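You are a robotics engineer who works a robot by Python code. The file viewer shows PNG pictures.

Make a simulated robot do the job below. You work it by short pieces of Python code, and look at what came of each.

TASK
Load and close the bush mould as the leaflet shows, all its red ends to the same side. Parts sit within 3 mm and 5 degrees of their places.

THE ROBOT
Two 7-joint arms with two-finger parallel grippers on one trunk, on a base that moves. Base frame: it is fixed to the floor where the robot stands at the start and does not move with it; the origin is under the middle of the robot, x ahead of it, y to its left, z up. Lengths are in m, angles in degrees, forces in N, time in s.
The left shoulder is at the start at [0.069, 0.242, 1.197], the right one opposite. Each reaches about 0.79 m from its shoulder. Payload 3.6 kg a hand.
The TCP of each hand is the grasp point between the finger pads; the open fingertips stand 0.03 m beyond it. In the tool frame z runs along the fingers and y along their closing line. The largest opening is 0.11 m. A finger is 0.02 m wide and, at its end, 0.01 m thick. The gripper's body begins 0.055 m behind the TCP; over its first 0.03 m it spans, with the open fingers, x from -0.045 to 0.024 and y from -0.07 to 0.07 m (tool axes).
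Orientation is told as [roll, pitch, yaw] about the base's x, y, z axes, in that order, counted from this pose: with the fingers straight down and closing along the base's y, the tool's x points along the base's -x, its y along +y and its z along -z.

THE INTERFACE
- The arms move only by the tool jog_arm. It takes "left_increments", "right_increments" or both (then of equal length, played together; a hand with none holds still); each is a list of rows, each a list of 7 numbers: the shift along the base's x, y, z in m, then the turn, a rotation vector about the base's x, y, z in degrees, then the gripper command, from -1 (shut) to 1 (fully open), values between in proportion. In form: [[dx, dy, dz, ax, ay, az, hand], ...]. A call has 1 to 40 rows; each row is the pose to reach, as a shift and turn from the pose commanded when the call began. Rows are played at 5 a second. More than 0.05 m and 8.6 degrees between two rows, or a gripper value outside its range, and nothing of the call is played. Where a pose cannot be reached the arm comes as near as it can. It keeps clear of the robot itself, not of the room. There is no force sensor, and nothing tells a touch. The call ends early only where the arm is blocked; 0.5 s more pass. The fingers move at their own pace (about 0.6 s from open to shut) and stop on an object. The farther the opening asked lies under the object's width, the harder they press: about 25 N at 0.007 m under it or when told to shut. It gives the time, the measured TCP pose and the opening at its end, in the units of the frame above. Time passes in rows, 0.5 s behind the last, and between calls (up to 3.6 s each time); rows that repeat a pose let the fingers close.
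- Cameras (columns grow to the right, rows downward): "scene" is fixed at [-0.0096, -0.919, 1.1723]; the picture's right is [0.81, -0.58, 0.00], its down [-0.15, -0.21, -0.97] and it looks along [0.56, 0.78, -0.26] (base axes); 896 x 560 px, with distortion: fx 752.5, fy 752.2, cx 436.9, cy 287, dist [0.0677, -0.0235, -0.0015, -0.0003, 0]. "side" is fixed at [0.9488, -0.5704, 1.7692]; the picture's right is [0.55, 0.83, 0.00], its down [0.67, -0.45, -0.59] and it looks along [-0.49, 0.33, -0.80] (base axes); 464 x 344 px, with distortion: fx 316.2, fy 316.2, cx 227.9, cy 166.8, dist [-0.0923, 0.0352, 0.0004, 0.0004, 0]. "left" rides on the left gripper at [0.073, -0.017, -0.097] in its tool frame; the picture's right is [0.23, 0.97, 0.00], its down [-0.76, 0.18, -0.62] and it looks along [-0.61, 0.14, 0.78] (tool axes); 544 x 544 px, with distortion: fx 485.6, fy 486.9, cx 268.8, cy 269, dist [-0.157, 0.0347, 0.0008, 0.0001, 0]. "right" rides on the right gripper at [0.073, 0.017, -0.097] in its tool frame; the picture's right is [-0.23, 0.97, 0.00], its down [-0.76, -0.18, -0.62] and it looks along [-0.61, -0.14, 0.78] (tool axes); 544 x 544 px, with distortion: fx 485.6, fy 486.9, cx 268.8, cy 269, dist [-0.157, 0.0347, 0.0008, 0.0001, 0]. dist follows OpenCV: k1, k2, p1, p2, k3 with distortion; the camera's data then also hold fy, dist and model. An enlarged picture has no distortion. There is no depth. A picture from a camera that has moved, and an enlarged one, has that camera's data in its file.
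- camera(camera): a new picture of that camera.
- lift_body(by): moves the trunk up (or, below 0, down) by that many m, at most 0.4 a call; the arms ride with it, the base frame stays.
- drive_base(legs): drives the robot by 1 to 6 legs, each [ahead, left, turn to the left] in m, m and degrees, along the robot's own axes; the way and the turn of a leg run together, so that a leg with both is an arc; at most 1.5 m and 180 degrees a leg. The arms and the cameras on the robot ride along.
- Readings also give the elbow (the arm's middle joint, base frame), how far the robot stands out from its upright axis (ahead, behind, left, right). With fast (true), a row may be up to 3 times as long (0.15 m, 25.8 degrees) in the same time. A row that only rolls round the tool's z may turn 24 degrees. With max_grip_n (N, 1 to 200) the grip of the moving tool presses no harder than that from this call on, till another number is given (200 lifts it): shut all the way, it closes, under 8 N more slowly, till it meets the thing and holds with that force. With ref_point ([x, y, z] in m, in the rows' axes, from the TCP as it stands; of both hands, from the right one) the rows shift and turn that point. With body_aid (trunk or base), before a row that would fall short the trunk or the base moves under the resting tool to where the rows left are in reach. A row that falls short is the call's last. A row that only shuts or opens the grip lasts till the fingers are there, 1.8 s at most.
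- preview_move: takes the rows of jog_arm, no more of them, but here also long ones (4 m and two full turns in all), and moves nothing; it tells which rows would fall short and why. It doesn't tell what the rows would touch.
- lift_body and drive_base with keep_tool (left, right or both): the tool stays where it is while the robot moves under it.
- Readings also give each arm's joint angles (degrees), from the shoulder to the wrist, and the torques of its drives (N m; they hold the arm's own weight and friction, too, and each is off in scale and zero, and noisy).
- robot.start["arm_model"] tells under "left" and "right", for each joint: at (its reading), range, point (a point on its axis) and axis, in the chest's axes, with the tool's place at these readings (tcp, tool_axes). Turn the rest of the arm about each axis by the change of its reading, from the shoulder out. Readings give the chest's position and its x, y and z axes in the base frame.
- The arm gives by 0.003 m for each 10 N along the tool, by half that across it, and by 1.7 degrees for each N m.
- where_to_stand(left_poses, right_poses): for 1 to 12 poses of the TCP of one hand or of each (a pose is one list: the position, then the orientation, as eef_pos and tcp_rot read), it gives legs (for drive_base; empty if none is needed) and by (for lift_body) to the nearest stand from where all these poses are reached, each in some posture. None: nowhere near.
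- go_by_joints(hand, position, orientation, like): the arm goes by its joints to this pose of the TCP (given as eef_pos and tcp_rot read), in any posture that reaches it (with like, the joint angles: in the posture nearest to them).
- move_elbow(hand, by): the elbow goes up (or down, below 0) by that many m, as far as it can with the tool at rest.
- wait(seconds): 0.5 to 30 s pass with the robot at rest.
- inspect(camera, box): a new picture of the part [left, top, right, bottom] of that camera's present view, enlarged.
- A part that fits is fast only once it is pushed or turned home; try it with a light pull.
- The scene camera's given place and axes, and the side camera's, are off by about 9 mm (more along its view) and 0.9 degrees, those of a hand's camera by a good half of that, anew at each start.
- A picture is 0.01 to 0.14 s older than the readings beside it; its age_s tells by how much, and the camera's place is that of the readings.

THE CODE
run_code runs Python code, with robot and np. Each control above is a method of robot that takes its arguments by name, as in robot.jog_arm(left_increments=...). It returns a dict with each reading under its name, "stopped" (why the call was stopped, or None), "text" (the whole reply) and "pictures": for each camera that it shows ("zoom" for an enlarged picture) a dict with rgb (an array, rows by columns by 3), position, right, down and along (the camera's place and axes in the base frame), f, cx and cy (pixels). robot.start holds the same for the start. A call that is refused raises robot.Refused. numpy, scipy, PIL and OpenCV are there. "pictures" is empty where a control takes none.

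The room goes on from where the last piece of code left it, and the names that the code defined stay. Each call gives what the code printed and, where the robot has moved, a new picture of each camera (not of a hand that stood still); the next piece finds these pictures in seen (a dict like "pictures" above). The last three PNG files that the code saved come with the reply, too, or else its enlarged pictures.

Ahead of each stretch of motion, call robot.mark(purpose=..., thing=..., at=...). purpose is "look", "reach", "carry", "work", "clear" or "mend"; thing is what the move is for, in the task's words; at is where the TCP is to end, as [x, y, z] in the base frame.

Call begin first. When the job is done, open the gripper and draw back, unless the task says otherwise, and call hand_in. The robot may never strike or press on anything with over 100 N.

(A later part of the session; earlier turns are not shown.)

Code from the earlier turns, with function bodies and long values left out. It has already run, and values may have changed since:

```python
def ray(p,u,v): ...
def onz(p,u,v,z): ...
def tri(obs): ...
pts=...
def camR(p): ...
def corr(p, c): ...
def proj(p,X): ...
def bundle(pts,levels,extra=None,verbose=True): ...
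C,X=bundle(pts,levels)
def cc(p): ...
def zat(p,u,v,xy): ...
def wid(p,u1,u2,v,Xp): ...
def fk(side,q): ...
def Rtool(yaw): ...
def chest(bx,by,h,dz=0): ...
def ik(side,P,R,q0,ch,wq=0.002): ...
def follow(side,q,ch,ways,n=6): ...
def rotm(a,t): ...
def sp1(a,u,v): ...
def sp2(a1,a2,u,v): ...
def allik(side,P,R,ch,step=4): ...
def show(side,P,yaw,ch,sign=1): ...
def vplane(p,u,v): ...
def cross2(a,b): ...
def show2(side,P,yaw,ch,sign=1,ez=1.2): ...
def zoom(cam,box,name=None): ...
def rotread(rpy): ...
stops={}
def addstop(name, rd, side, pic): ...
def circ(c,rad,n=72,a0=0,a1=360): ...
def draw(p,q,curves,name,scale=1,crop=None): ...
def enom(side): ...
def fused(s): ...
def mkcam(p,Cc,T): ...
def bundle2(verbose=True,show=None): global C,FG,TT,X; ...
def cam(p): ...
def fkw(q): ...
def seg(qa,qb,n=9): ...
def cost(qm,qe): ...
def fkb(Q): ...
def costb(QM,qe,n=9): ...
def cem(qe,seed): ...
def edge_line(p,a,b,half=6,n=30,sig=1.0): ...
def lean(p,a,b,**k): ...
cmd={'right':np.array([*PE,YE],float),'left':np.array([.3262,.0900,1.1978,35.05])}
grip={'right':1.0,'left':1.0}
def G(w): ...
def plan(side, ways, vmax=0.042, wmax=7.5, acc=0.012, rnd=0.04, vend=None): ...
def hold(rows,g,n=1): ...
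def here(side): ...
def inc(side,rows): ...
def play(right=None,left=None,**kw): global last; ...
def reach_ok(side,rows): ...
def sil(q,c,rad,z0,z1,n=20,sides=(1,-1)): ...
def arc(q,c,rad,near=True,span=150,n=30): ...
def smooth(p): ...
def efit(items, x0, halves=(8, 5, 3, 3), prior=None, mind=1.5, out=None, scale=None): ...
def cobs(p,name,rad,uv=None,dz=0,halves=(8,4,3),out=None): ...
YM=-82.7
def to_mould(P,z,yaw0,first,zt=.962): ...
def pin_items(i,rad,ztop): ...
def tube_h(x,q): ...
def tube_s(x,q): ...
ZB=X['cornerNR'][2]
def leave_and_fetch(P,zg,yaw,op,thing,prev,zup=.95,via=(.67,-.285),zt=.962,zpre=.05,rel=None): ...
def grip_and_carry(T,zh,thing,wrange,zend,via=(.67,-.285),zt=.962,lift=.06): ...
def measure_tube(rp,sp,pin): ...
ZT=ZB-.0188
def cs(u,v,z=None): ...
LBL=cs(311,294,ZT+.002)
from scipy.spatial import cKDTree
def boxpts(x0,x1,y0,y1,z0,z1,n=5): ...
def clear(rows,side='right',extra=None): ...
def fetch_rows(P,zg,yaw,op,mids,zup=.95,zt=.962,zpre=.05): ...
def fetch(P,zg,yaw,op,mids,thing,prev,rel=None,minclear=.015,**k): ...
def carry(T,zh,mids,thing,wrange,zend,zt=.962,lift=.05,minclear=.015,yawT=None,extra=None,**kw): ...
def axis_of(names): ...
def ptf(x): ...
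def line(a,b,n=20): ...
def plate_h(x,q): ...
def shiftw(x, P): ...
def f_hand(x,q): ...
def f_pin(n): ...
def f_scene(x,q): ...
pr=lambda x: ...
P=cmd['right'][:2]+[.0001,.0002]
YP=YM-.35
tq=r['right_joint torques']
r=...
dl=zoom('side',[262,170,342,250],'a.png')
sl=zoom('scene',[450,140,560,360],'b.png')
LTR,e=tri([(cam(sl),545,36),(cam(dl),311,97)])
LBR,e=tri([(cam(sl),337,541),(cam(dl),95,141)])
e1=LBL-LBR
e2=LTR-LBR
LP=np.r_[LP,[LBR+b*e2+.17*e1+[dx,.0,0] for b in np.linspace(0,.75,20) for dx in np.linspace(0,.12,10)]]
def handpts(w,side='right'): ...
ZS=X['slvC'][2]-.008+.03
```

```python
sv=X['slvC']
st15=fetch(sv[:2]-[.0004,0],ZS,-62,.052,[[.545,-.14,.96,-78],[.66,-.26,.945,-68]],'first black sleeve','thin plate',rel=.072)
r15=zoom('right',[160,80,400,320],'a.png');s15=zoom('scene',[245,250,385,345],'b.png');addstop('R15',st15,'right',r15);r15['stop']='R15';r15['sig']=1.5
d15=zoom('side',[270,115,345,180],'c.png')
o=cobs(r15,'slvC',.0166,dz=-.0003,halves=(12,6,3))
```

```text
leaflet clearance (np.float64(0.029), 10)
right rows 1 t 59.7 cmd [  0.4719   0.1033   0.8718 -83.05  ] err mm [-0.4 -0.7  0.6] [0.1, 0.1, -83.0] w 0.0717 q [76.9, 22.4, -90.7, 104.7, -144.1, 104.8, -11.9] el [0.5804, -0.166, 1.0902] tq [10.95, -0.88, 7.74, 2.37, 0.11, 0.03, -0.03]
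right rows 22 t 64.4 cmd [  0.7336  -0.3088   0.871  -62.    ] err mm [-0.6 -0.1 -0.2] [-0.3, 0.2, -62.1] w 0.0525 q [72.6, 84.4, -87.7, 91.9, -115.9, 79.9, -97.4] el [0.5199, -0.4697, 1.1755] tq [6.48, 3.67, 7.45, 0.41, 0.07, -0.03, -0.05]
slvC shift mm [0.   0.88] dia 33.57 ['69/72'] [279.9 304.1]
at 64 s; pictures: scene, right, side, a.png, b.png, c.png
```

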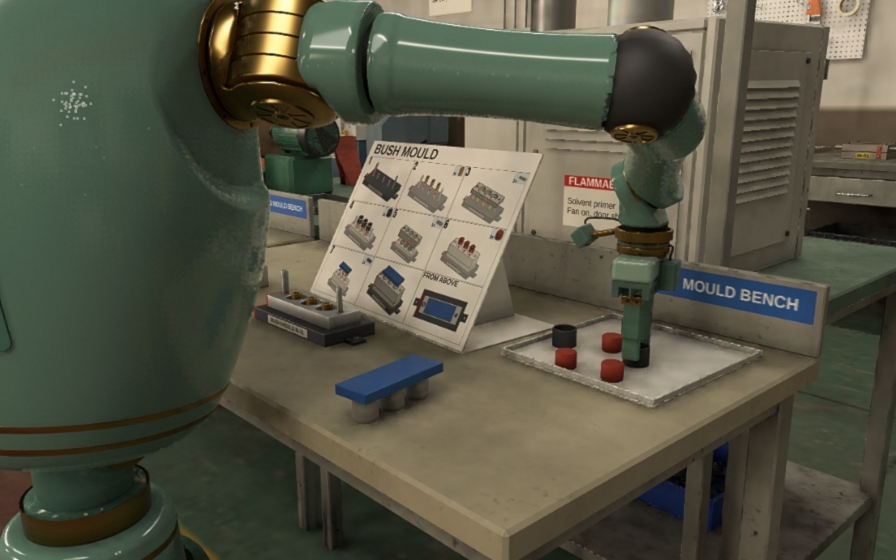

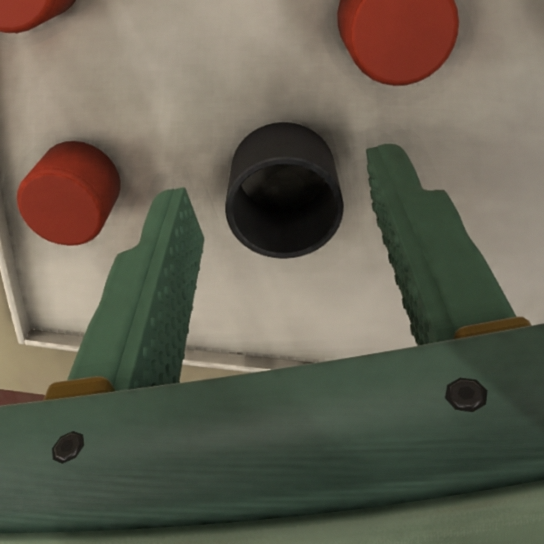

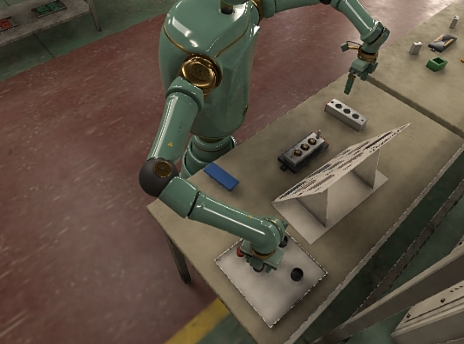

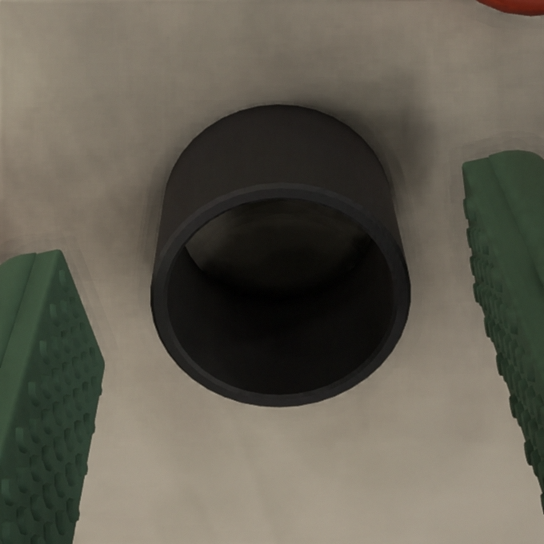

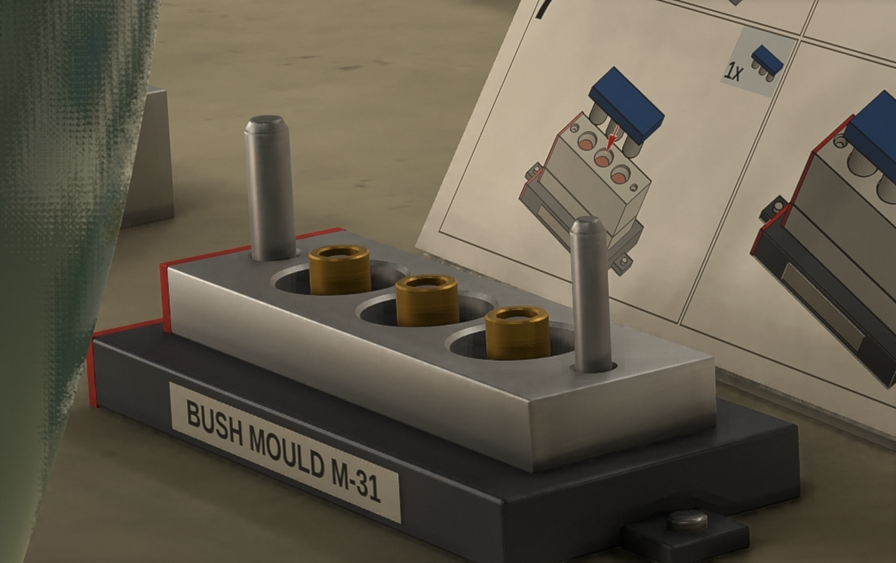

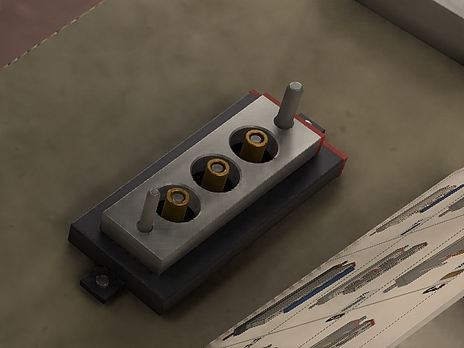

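```python
def intool(p,o,z):
    P,R=fused(stops[p['stop']]);return R.T@(onz(cam(p),o[1],o[2],z)-P)
it=intool(r15,o,X['slvC'][2]);print('in tool',it);pts['slvC'].append(o)
xt_=Rtool(YM)[:2,0]
T=X['c1'][:2]-xt_*it[0]+[.0001,-.0003]
st16=carry(T,.916,[[.66,-.26,.945,-68],[.545,-.14,.96,-78]],'first black sleeve',(.030,.036),.888)
RS=.01675;HS=.0255;ZPL=ZB+.019
def slv_h(x,q): return [circ([x[0],x[1],x[2]-.0003],RS,30,YM-55,YM+55),arc(q,[x[0],x[1],x[2]-HS+.0004],RS,True,130),circ([x[0],x[1],x[2]],RS-.0022,50,YM+180-70,YM+180+70)][:2]+sil(q,x,RS,x[2]-HS+.002,x[2]-.013,8)
def slv_s(x,q): return sil(q,x,RS,x[2]-HS+.001,x[2]-.013,12)+[arc(q,[x[0],x[1],x[2]-HS],RS-.0003,True,130)]
def hole_h(x,q): return [circ([x[0],x[1],ZPL],.0185,40,YM+180-70,YM+180+70)]
def hole_s(x,q): return [arc(q,[x[0],x[1],ZPL],.0185,True,170)]
def measure(st,name,pin,part_h,part_s,hole_h,hole_s,z_in,box=[170,60,390,280],sbox=[250,255,370,345]):
    rp=zoom('right',box); sp=zoom('scene',sbox);addstop(name,st,'right',rp);rp['stop']=name
    q=cam(rp);qs=cam(sp);P,R=fused(stops[name]);t0=P+R@z_in
    xs,i0=efit([(sp,qs,hole_s)],X[pin][:2],halves=(3,2,2),mind=.7,prior=lambda x:(x-X[pin][:2])/.0005)
    ts,i3=efit([(sp,qs,part_s)],t0,halves=(6,4,2),prior=lambda x:(x-t0)/[.002,.001,.003])
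    xt,i2=efit([(rp,q,part_h)],t0,halves=(12,7,4,2),prior=lambda x:[(x[2]-t0[2])/.00001])
    xp,i1=efit([(rp,q,hole_h)],X[pin][:2],halves=(9,5,3,2),mind=.7)
    d=xs-qs['position'][:2];d/=np.linalg.norm(d);n=np.array([d[1],-d[0]])
    print('hand: hole',xp,i1,'part',xt,i2,'in tool',R.T@(xt-P),'\n offset mm',((xt[:2]-xp)*1000).round(2),'-> along scene right',((xt[:2]-xp)@n*1000).round(2),'| scene says',((ts[:2]-xs)@n*1000).round(2),i0,i3,n,'z',ts[2])
    draw(rp,q,hole_h(xp,q)+part_h(xt,q),'a.png');u=proj(qs,ts)[0].astype(int);draw(sp,qs,hole_s(xs,qs)+part_s(ts,qs),'b.png',scale=2,crop=(max(0,u[0]-200),max(0,u[1]-80),u[0]+200,u[1]+250))
    return rp,sp
m16=measure(st16,'R16','c1',slv_h,slv_s,hole_h,hole_s,it*[1,0,1])
```

```text
in tool [-0.0001  0.0009  0.0213]
leaflet clearance (np.float64(0.036), 7)
right rows 2 t 65.3 cmd [  0.7336  -0.3088   0.871  -62.    ] err mm [-0.7  0.4 -0.4] [-0.2, -0.1, -62.3] w 0.0331 q [72.5, 84.4, -87.6, 92.2, -116.2, 79.8, -96.9] el [0.5199, -0.4697, 1.1755] tq [6.31, 3.77, 7.1, 0.22, 0.1, 0.05, -0.05]
right rows 21 t 69.8 cmd [  0.4664   0.1465   0.916  -82.7   ] err mm [ 0.3 -0.7  0.1] [-0.2, -0.1, -82.6] w 0.0331 q [81.8, 15.0, -87.8, 97.4, -140.8, 109.6, -15.6] el [0.5744, -0.1245, 1.1146] tq [11.83, -1.17, 7.83, 2.14, 0.09, -0.02, -0.08]
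hand: hole [0.4666 0.1457] ['15/40'] part [0.4666 0.1462 0.8945] ['62/76'] in tool [-0.0002 -0.0002  0.0213] 
 offset mm [0.   0.52] -> along scene right -0.21 | scene says -0.33 ['28/30'] ['52/54'] [ 0.9146 -0.4044] z 0.8977090630402059
at 70 s; pictures: scene, right, side, a.png, b.png
```

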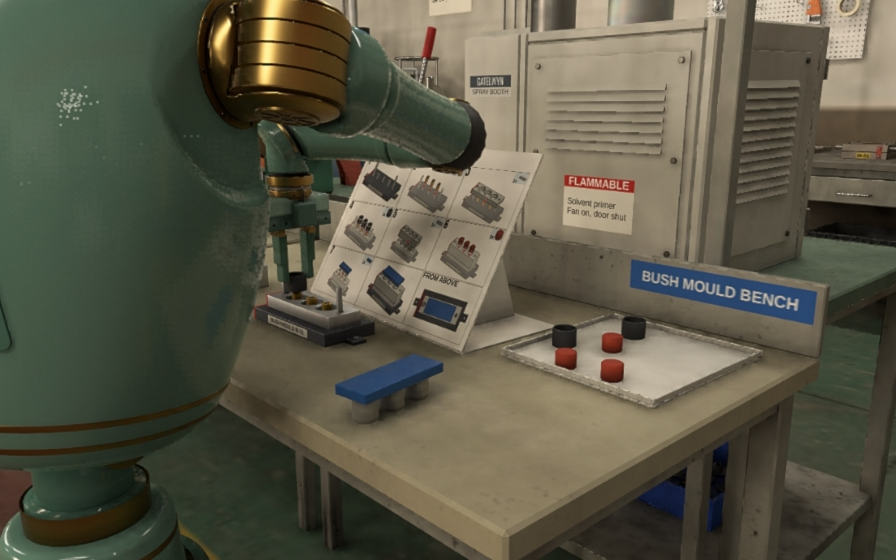

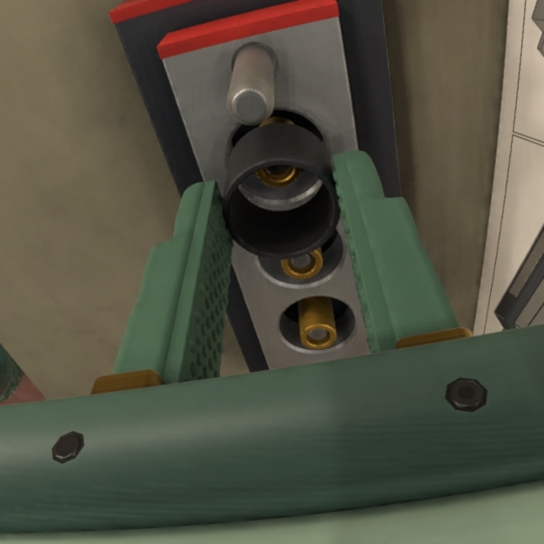

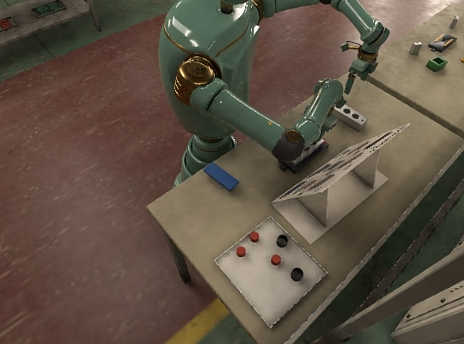

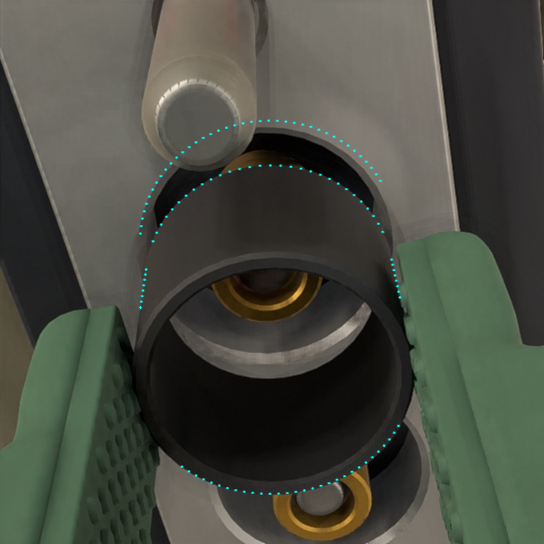

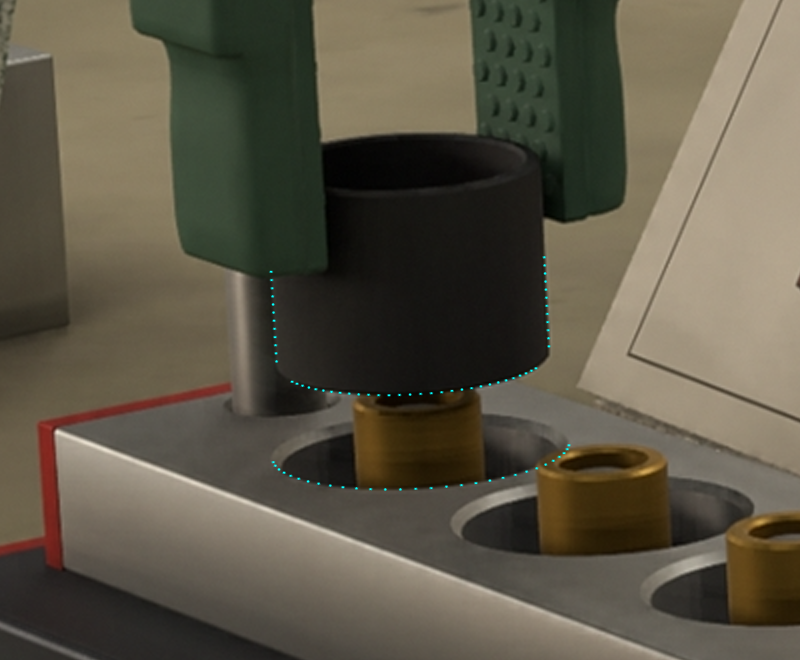

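```python
P=cmd['right'][:2]+[.0001,-.0003]
st17=play(right=plan('right',[[*P,.909,YM],[*P,.8878,YM]],vmax=.005,acc=.004,rnd=.003))
r17=zoom('right',[170,60,390,280],'a.png'); s17=zoom('scene',[250,255,370,345],'b.png')
```

```text
right rows 7 t 71.6 cmd [  0.4665   0.1462   0.8878 -82.7   ] err mm [1.  0.5 1.1] [-0.1, 0.0, -82.6] w 0.0331 q [78.9, 14.9, -89.2, 96.1, -142.4, 106.6, -14.8] el [0.5675, -0.1249, 1.0983] tq [10.75, -1.23, 6.67, 2.12, 0.16, 0.22, -0.03]
at 72 s; pictures: scene, right, side, a.png, b.png
```

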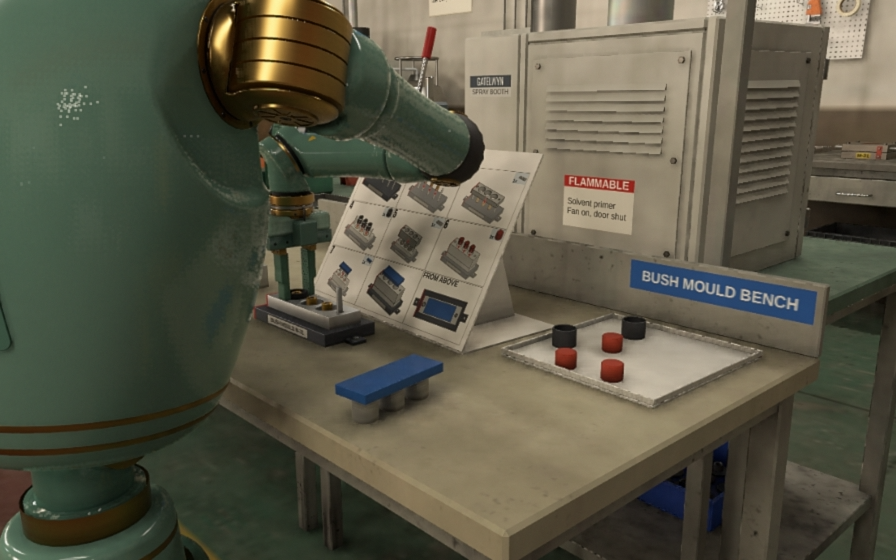

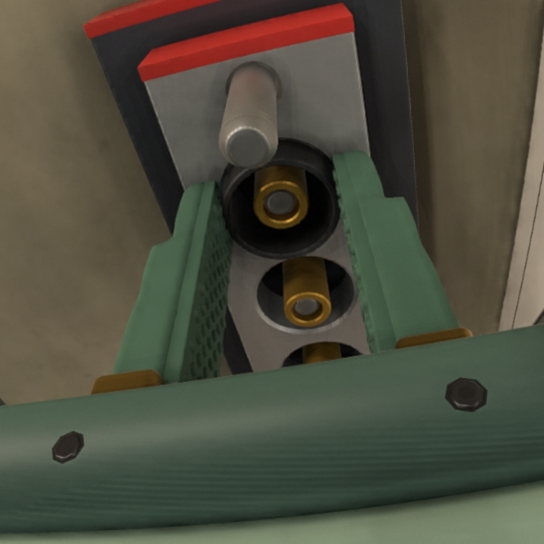

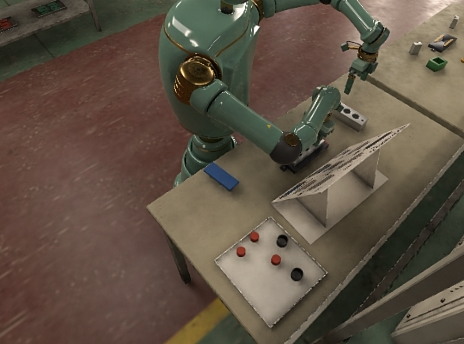

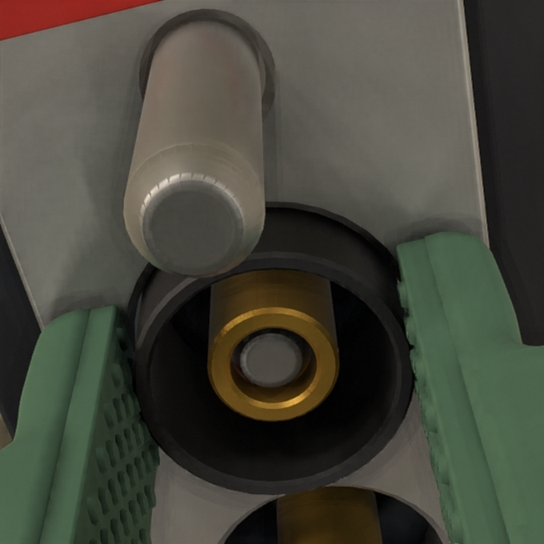

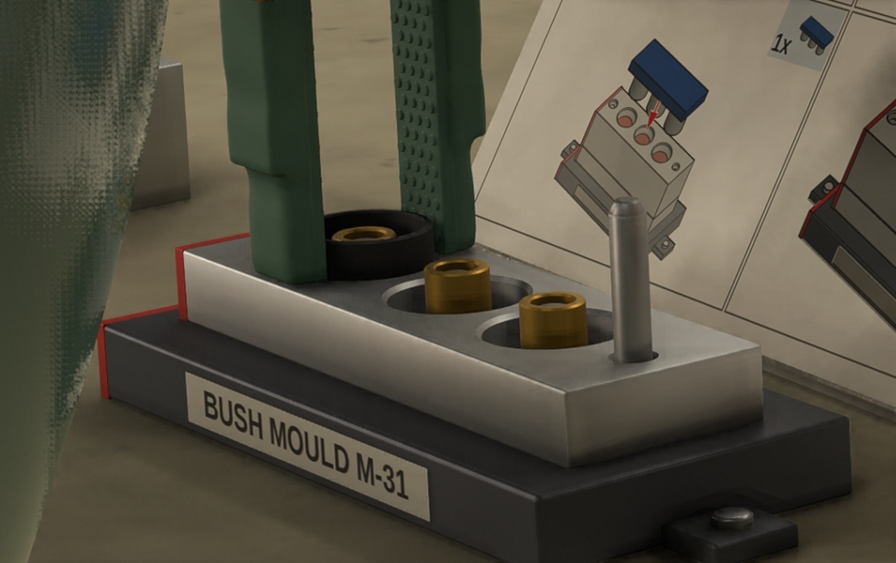

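```python
sv=X['slvB']
MB=[[.545,-.145,.96,-73],[.66,-.27,.945,-52],[.77,-.262,.935,-32]]
st18=fetch(sv[:2]-[.0004,0],ZS,-25,.052,MB,'second black sleeve','first black sleeve')
r18=zoom('right',[160,80,400,320],'a.png');s18=zoom('scene',[250,255,370,345],'b.png');addstop('R18',st18,'right',r18);r18['stop']='R18';r18['sig']=1.5
o=cobs(r18,'slvB',.0166,dz=-.0003,halves=(12,6,3));it=intool(r18,o,X['slvB'][2]);print('in tool',it)
```

```text
leaflet clearance (np.float64(0.032), 11)
right rows 1 t 72.4 cmd [  0.4665   0.1462   0.8878 -82.7   ] err mm [1.4 0.2 1.5] [-0.2, -0.1, -82.6] w 0.044 q [78.9, 15.0, -89.2, 96.1, -142.3, 106.6, -14.9] el [0.5702, -0.124, 1.0981] tq [12.08, -1.85, 7.73, 2.07, 0.09, 0.08, -0.07]
STOPPED stopped in row 1 (right hand): the arm was blocked; the commanded pose is now the measured one time: 72.4
left_eef_pos: [0.4146, 0.3827, 1.0197]
left_tcp_rot: [0.1, 0.2, 10.9]
left_width: 0.1102
left_joint angles: [106.9, 39.2, -101.0, 92.1, 128.7, -102.2, 59.4]
left_joint torques: [17.99, 1.16, 6.71, -0.95, 0.02, 0.03, -0.01]
left_elbow: [0.1353, 0.4388, 1.2355]
right_eef_pos: [0.4679, 0.1464, 0.8893]
right_tcp_rot: [-0.2, -0.1, -82.6]
right_width: 0.044
right_joint angles: [78.9, 15.0, -89.2, 96.1, -142.3, 106.6, -14.9]
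right_joint torques: [12.08, -1.85, 7.73, 2.07, 0.09, 0.08, -0.07]
right_elbow: [0.5702, -0.124, 1.0981]
right joints allow a turn about the tool's z of: [200.0, -170.0]
trunk travel left (down, up): [-0.314, 0.449]
robot x, y, heading: [0.1067, -0.0917, 34.9]
stands out: [0.581, 0.323, 0.488, 0.348]
chest position: [0.1447, -0.0626, 1.2009]
chest axes: [[0.811, 0.5691, -0.1355], [-0.5744, 0.8186, -0.0001], [0.1108, 0.0779, 0.9908]]
stopped in row 1 (right hand): the arm was blocked; the commanded pose is now the measured one
right rows 25 t 77.7 cmd [  0.819   -0.2305   0.871  -25.    ] err mm [-0.2 -1.4 -0.1] [0.1, 0.1, -24.8] w 0.0522 q [80.4, 63.6, -89.6, 65.9, -116.0, 86.6, -142.9] el [0.5829, -0.3751, 1.147] tq [10.2, 1.7, 6.89, -0.02, 0.11, -0.01, -0.02]
slvB shift mm [0.27 0.54] dia 33.52 ['66/72'] [278.8 303.7]
in tool [-0.0002  0.0007  0.0217]
at 78 s; pictures: scene, right, side, a.png, b.png
```

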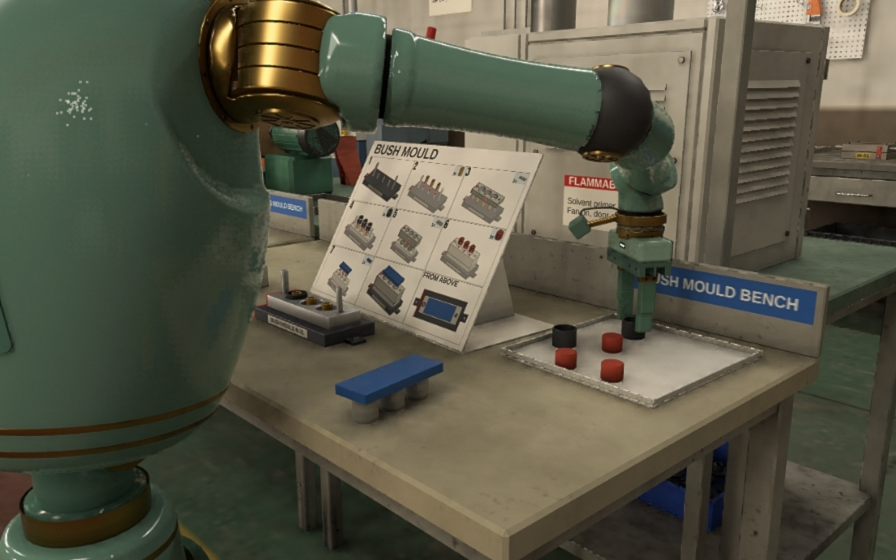

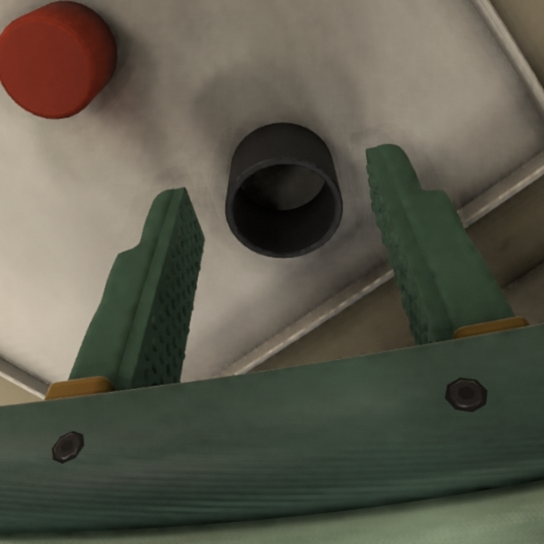

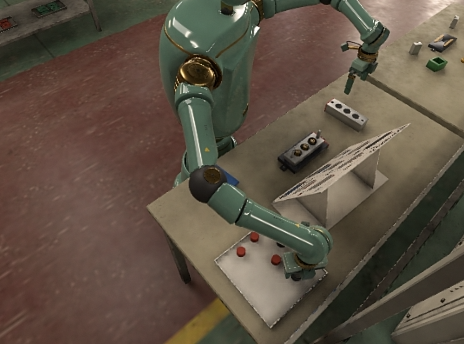

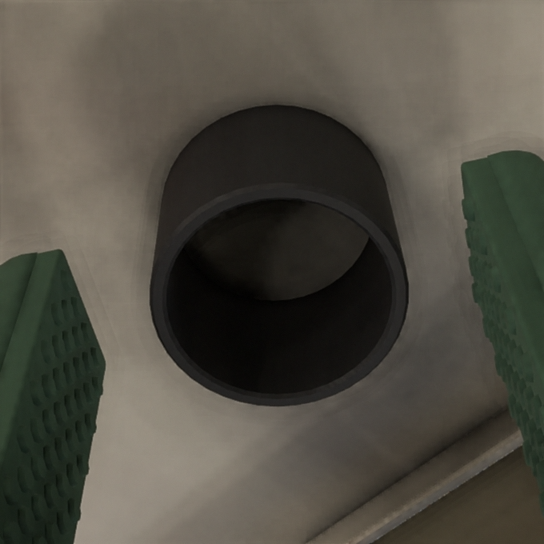

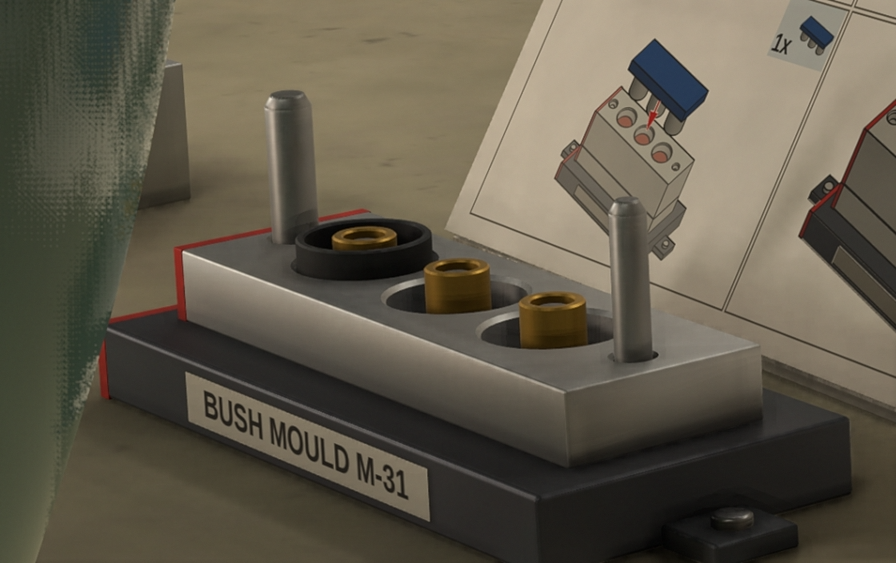

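```python
T=X['c2'][:2]-xt_*it[0]+[.0001,-.0003]
st19=carry(T,.916,MB[::-1],'second black sleeve',(.030,.036),.889)
def hole_h(x,q): return [circ([x[0],x[1],ZPL],.0185,24,YM+180-35,YM+180+35),circ([x[0],x[1],ZPL],.0185,24,YM-40,YM+40),circ([x[0],x[1],ZPL],.0185,12,YM+180+40,YM+180+65),circ([x[0],x[1],ZPL],.0185,12,YM+180-65,YM+180-40)]
m19=measure(st19,'R19','c2',slv_h,slv_s,hole_h,hole_s,it*[1,0,1])
```

```text
leaflet clearance (np.float64(0.037), 2)
right rows 2 t 79.0 cmd [  0.819   -0.2305   0.871  -25.    ] err mm [ 0.1 -1.1  0.2] [0.1, 0.1, -24.9] w 0.0325 q [80.5, 63.4, -89.6, 65.6, -116.0, 86.8, -143.0] el [0.5819, -0.373, 1.1455] tq [9.86, 1.9, 6.62, -0.26, 0.1, 0.03, -0.12]
right rows 22 t 83.7 cmd [  0.4715   0.1047   0.916  -82.7   ] err mm [ 0.8 -0.5  0.5] [-0.1, -0.2, -82.5] w 0.0325 q [81.6, 22.5, -88.7, 107.0, -140.7, 109.2, -13.2] el [0.588, -0.1594, 1.1184] tq [11.56, -1.28, 7.68, 2.26, 0.05, 0.06, -0.04]
hand: hole [0.4711 0.1037] ['40/72'] part [0.4717 0.1049 0.8946] ['69/76'] in tool [ 0.0002 -0.0001  0.0217] 
 offset mm [0.6  1.17] -> along scene right 0.05 | scene says 0.33 ['25/30'] ['52/54'] [ 0.9068 -0.4215] z 0.8960268331564459
at 84 s; pictures: scene, right, side, a.png, b.png
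```

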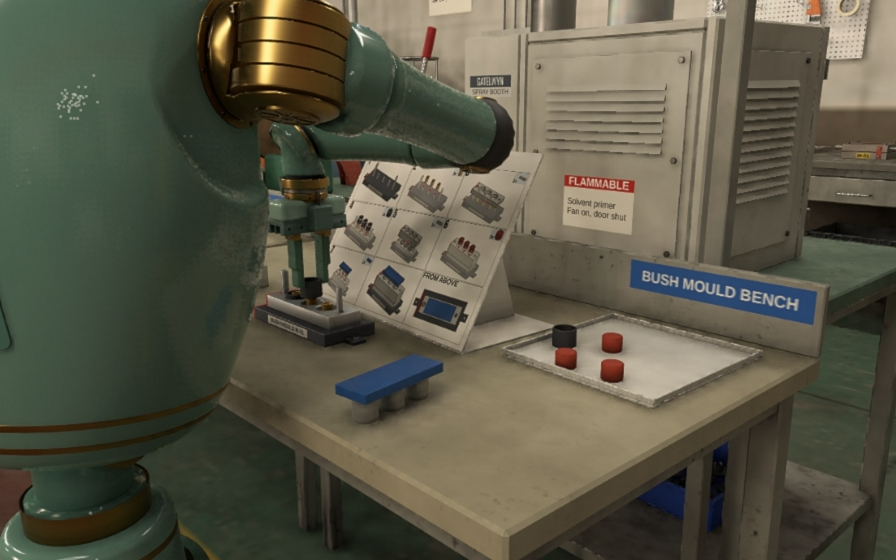

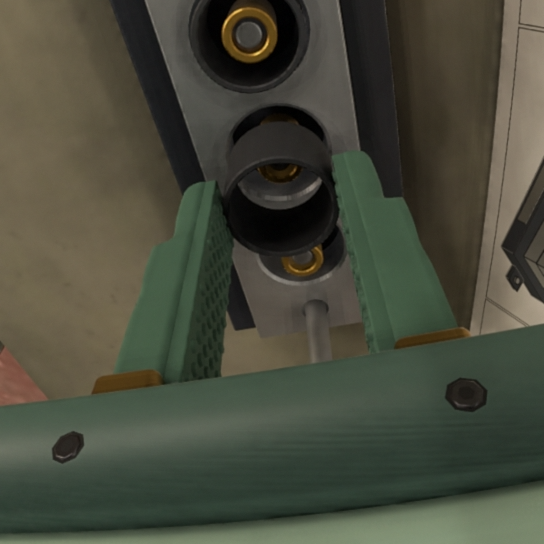

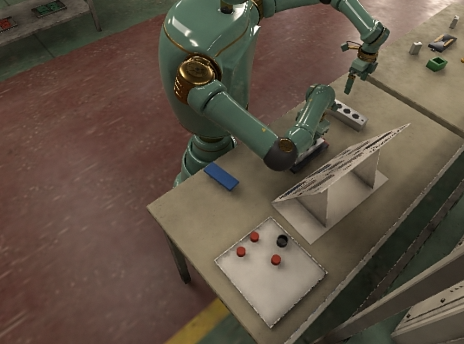

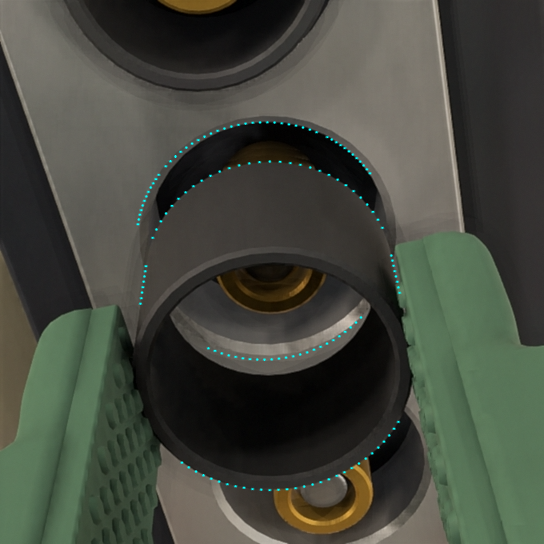

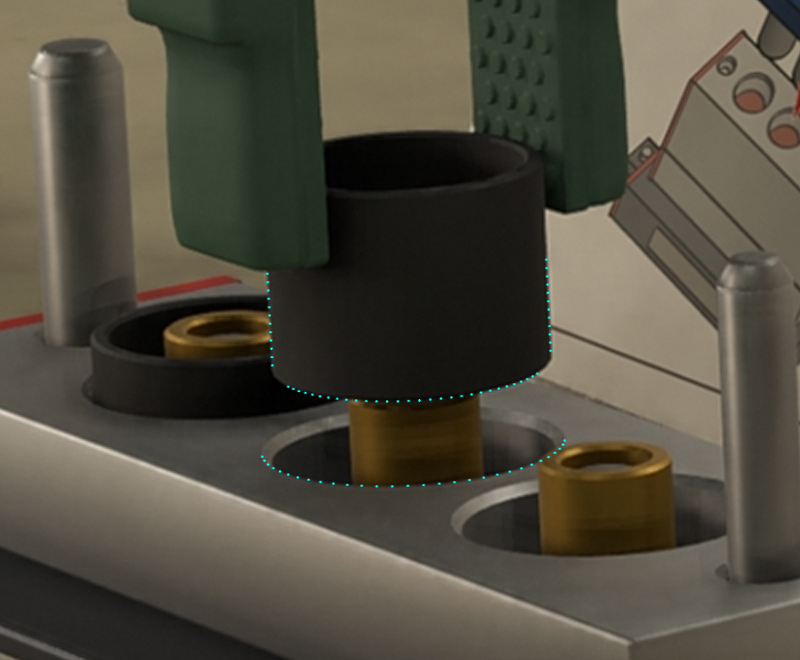

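```python
P=cmd['right'][:2]+[-.0004,-.0005]
st20=play(right=plan('right',[[*P,.909,YM],[*P,.8892,YM]],vmax=.005,acc=.004,rnd=.003))
s20=zoom('scene',[250,255,370,345],'b.png')
sv=X['slvA']
MA=[[.545,-.15,.96,-60],[.62,-.25,.935,-25],[.70,-.25,.91,2]]
g0=grip['right'];grip['right']=G(.05);rr=fetch_rows(sv[:2]+[-.0004,-.0005],ZS,6,.05,MA,zpre=.03);grip['right']=g0
print(clear(rr),reach_ok('right',rr));print(rr.round(3)); print([float(clear(r[None])[0]) for r in rr])
```

```text
right rows 7 t 85.4 cmd [  0.4711   0.1042   0.8892 -82.7   ] err mm [0.5 0.6 1.9] [0.1, 0.1, -82.5] w 0.0325 q [78.9, 22.4, -90.1, 105.6, -142.5, 106.2, -12.5] el [0.5855, -0.1617, 1.1027] tq [11.55, -1.5, 6.84, 2.24, 0.32, 0.41, -0.01]
(np.float64(0.013), 21) True
[[  0.471   0.104   0.896 -82.7    -0.091]
 [  0.471   0.104   0.915 -82.7    -0.091]
 [  0.473   0.095   0.943 -82.7    -0.091]
 [  0.48    0.058   0.956 -82.7    -0.091]
 [  0.489   0.017   0.96  -81.803  -0.091]
 [  0.501  -0.023   0.962 -78.047  -0.091]
 [  0.515  -0.062   0.961 -72.477  -0.091]
 [  0.528  -0.102   0.961 -66.873  -0.091]
 [  0.543  -0.141   0.959 -60.606  -0.091]
 [  0.56   -0.17    0.955 -53.147  -0.091]
 [  0.576  -0.191   0.95  -45.688  -0.091]
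 [  0.592  -0.212   0.944 -38.229  -0.091]
 [  0.608  -0.233   0.939 -30.77   -0.091]
 [  0.626  -0.247   0.933 -23.344  -0.091]
 [  0.645  -0.25    0.927 -16.455  -0.091]
 [  0.664  -0.25    0.921 -10.272  -0.091]
 [  0.68   -0.25    0.916  -4.796  -0.091]
 [  0.694  -0.246   0.911  -0.026  -0.091]
 [  0.705  -0.229   0.906   3.609  -0.091]
 [  0.709  -0.212   0.901   5.082  -0.091]
 [  0.711  -0.201   0.892   5.915  -0.091]
 [  0.712  -0.2     0.881   6.     -0.091]
 [  0.712  -0.2     0.874   6.     -0.091]
 [  0.712  -0.2     0.871   6.     -0.091]]
[0.065, 0.074, 0.087, 0.09, 0.086, 0.079, 0.069, 0.059, 0.049, 0.039, 0.038, 0.044, 0.059, 0.064, 0.06, 0.057, 0.057, 0.055, 0.04, 0.024, 0.014, 0.013, 0.015, 0.015]
at 85 s; pictures: scene, right, side, b.png
```

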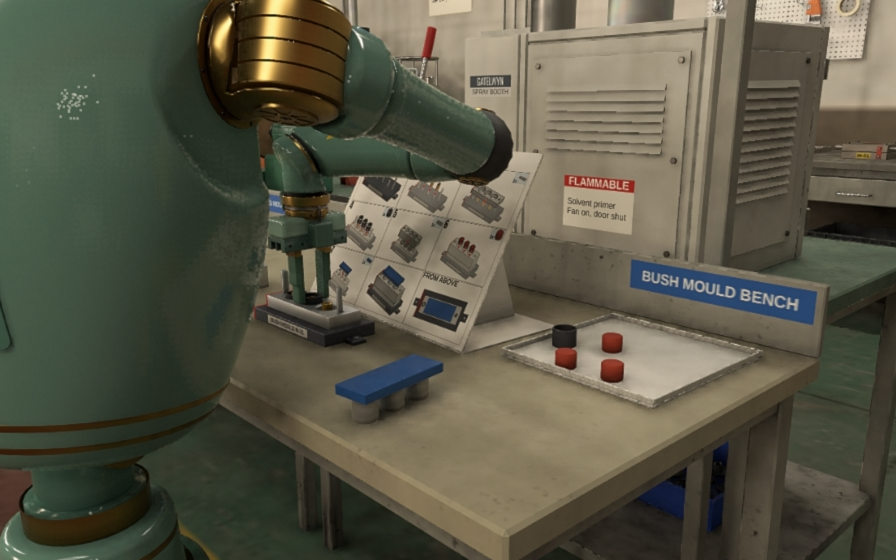

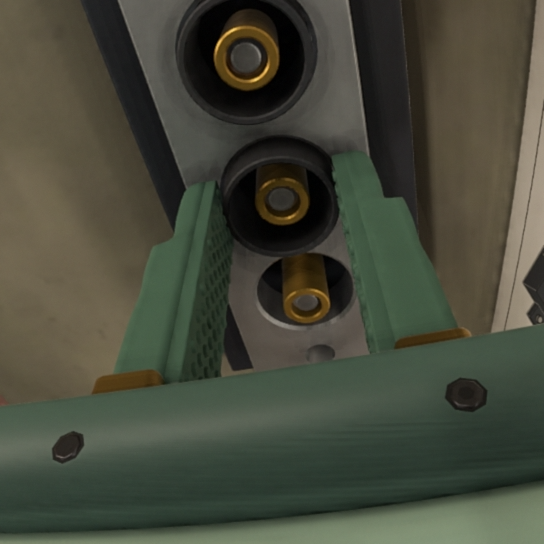

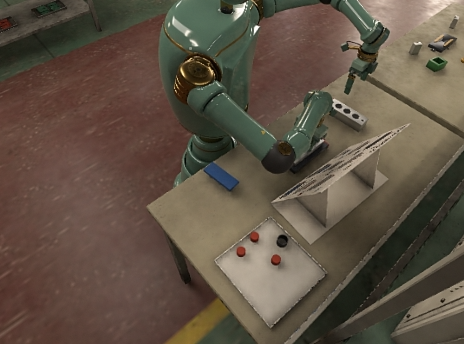

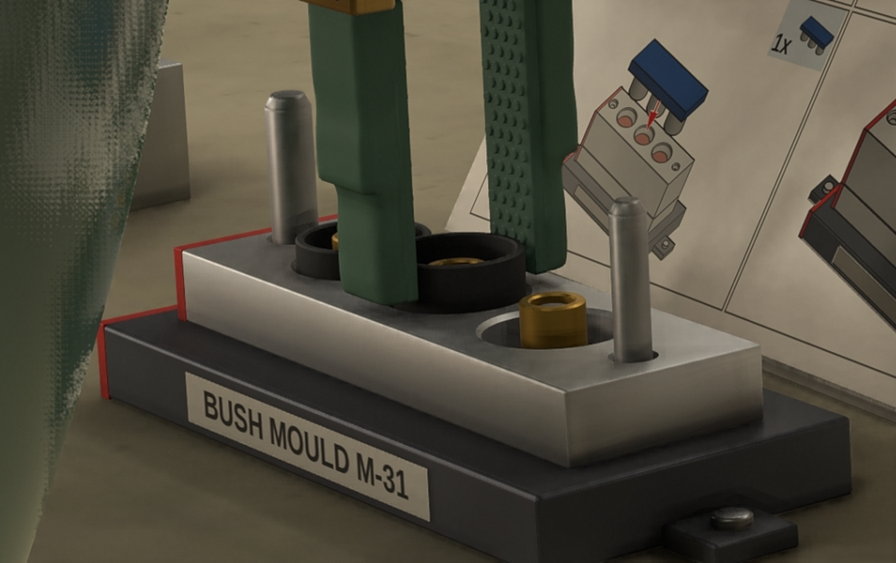

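```python
st21=fetch(sv[:2]+[-.0004,-.0008],ZS+.0003,6,.05,MA,'third black sleeve','second black sleeve',zpre=.03,minclear=.011)
r21=zoom('right',[160,80,400,320],'a.png');s21=zoom('scene',[250,255,370,345],'b.png');addstop('R21',st21,'right',r21);r21['stop']='R21';r21['sig']=1.5
zoom('side',[245,170,345,270],'c.png')
o=cobs(r21,'slvA',.0166,dz=-.0003,halves=(12,6,3));it=intool(r21,o,X['slvA'][2]);print('in tool',it)
```

```text
leaflet clearance (np.float64(0.014), 21)
right rows 1 t 86.0 cmd [  0.4711   0.1042   0.8892 -82.7   ] err mm [-0.9 -0.7  2.7] [0.1, 0.0, -82.5] w 0.0493 q [78.9, 22.4, -90.1, 105.7, -142.5, 106.3, -12.5] el [0.5847, -0.1639, 1.101] tq [11.91, -1.43, 7.59, 1.9, 0.11, 0.09, -0.17]
right rows 24 t 91.1 cmd [ 0.7117 -0.2007  0.8713  6.    ] err mm [-0.4 -1.4  1.8] [0.3, 0.1, 6.0] w 0.0493 q [78.1, 73.9, -91.0, 98.5, -122.8, 84.3, -149.1] el [0.5549, -0.4273, 1.1593] tq [7.95, 2.3, 7.49, 1.06, 0.12, 0.0, -0.03]
slvA shift mm [-0.47  0.05] dia 33.83 ['60/72'] [283.8 301.3]
in tool [-0.0013  0.0012  0.0238]
at 91 s; pictures: scene, right, side, a.png, b.png, c.png
```

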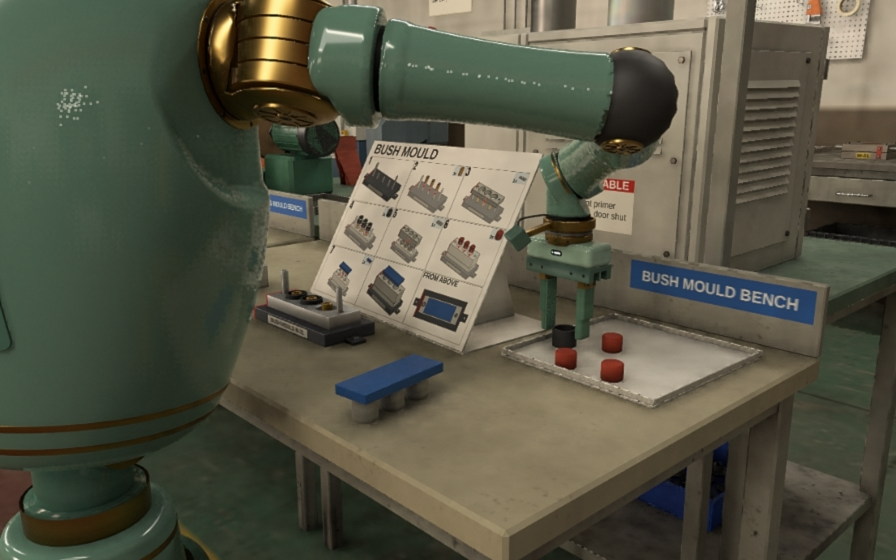

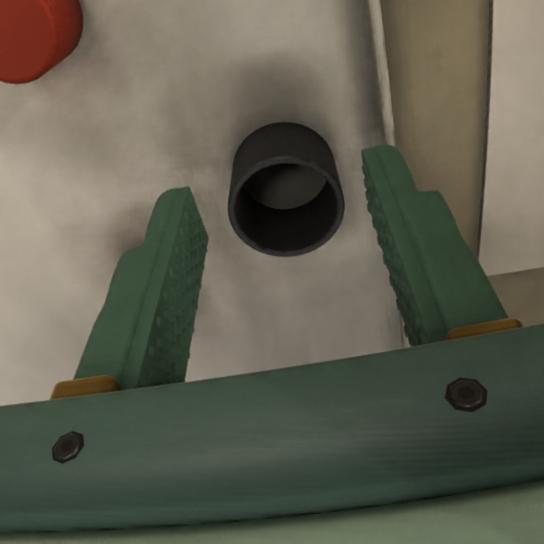

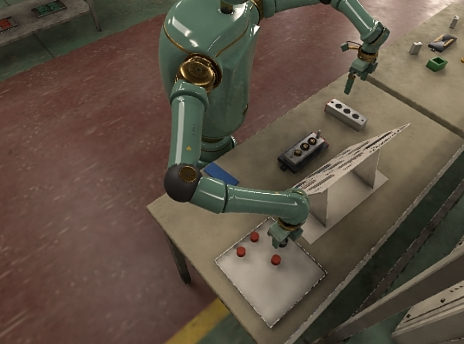

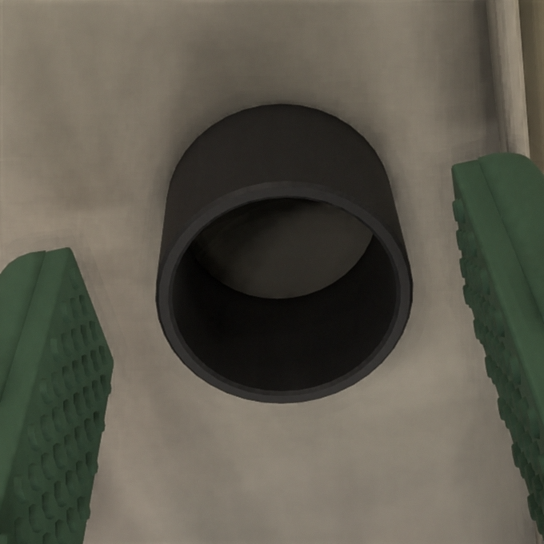

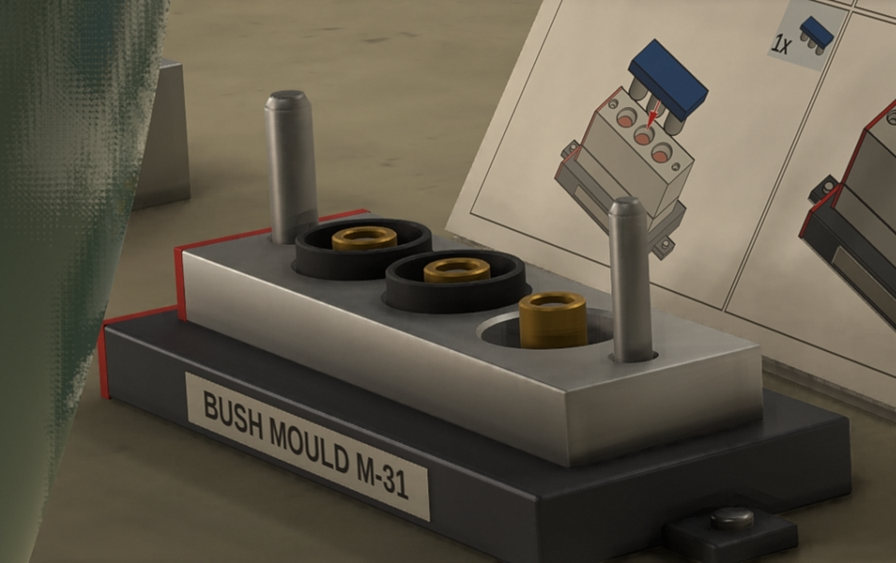

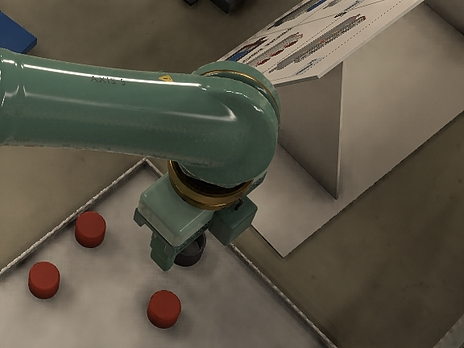

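```python
it=np.array([-.0003,0,.0222])
T=X['c3'][:2]-xt_*it[0]+[-.0003,-.0006]
st22=carry(T,.915,[[.70,-.255,.915,2],[.62,-.25,.937,-25],[.545,-.15,.96,-60]],'third black sleeve',(.030,.036),.889,lift=.032,minclear=.011)
m22=measure(st22,'R22','c3',slv_h,slv_s,hole_h,hole_s,it)
```

```text
leaflet clearance (np.float64(0.014), 0)
right rows 2 t 92.3 cmd [ 0.7117 -0.2007  0.8713  6.    ] err mm [-0.  -1.5  2.3] [0.3, 0.1, 6.0] w 0.0326 q [78.2, 73.9, -91.0, 98.4, -122.8, 84.4, -149.3] el [0.5549, -0.4273, 1.1593] tq [7.91, 1.79, 6.94, 0.62, 0.06, 0.14, -0.05]
right rows 22 t 97.0 cmd [  0.4768   0.063    0.915  -82.7   ] err mm [-0.4 -0.7  2.3] [0.1, 0.1, -82.7] w 0.0326 q [80.4, 30.1, -88.4, 115.7, -142.1, 109.6, -12.2] el [0.5961, -0.1981, 1.1157] tq [10.77, -0.42, 7.41, 2.12, 0.02, -0.03, -0.07]
hand: hole [0.4767 0.0624] ['67/72'] part [0.4768 0.0626 0.8939] ['52/76'] in tool [0.0002 0.0001 0.0222] 
 offset mm [0.07 0.23] -> along scene right -0.04 | scene says 0.02 ['27/30'] ['53/54'] [ 0.898  -0.4399] z 0.8881781386827954
at 97 s; pictures: scene, right, side, a.png, b.png
```

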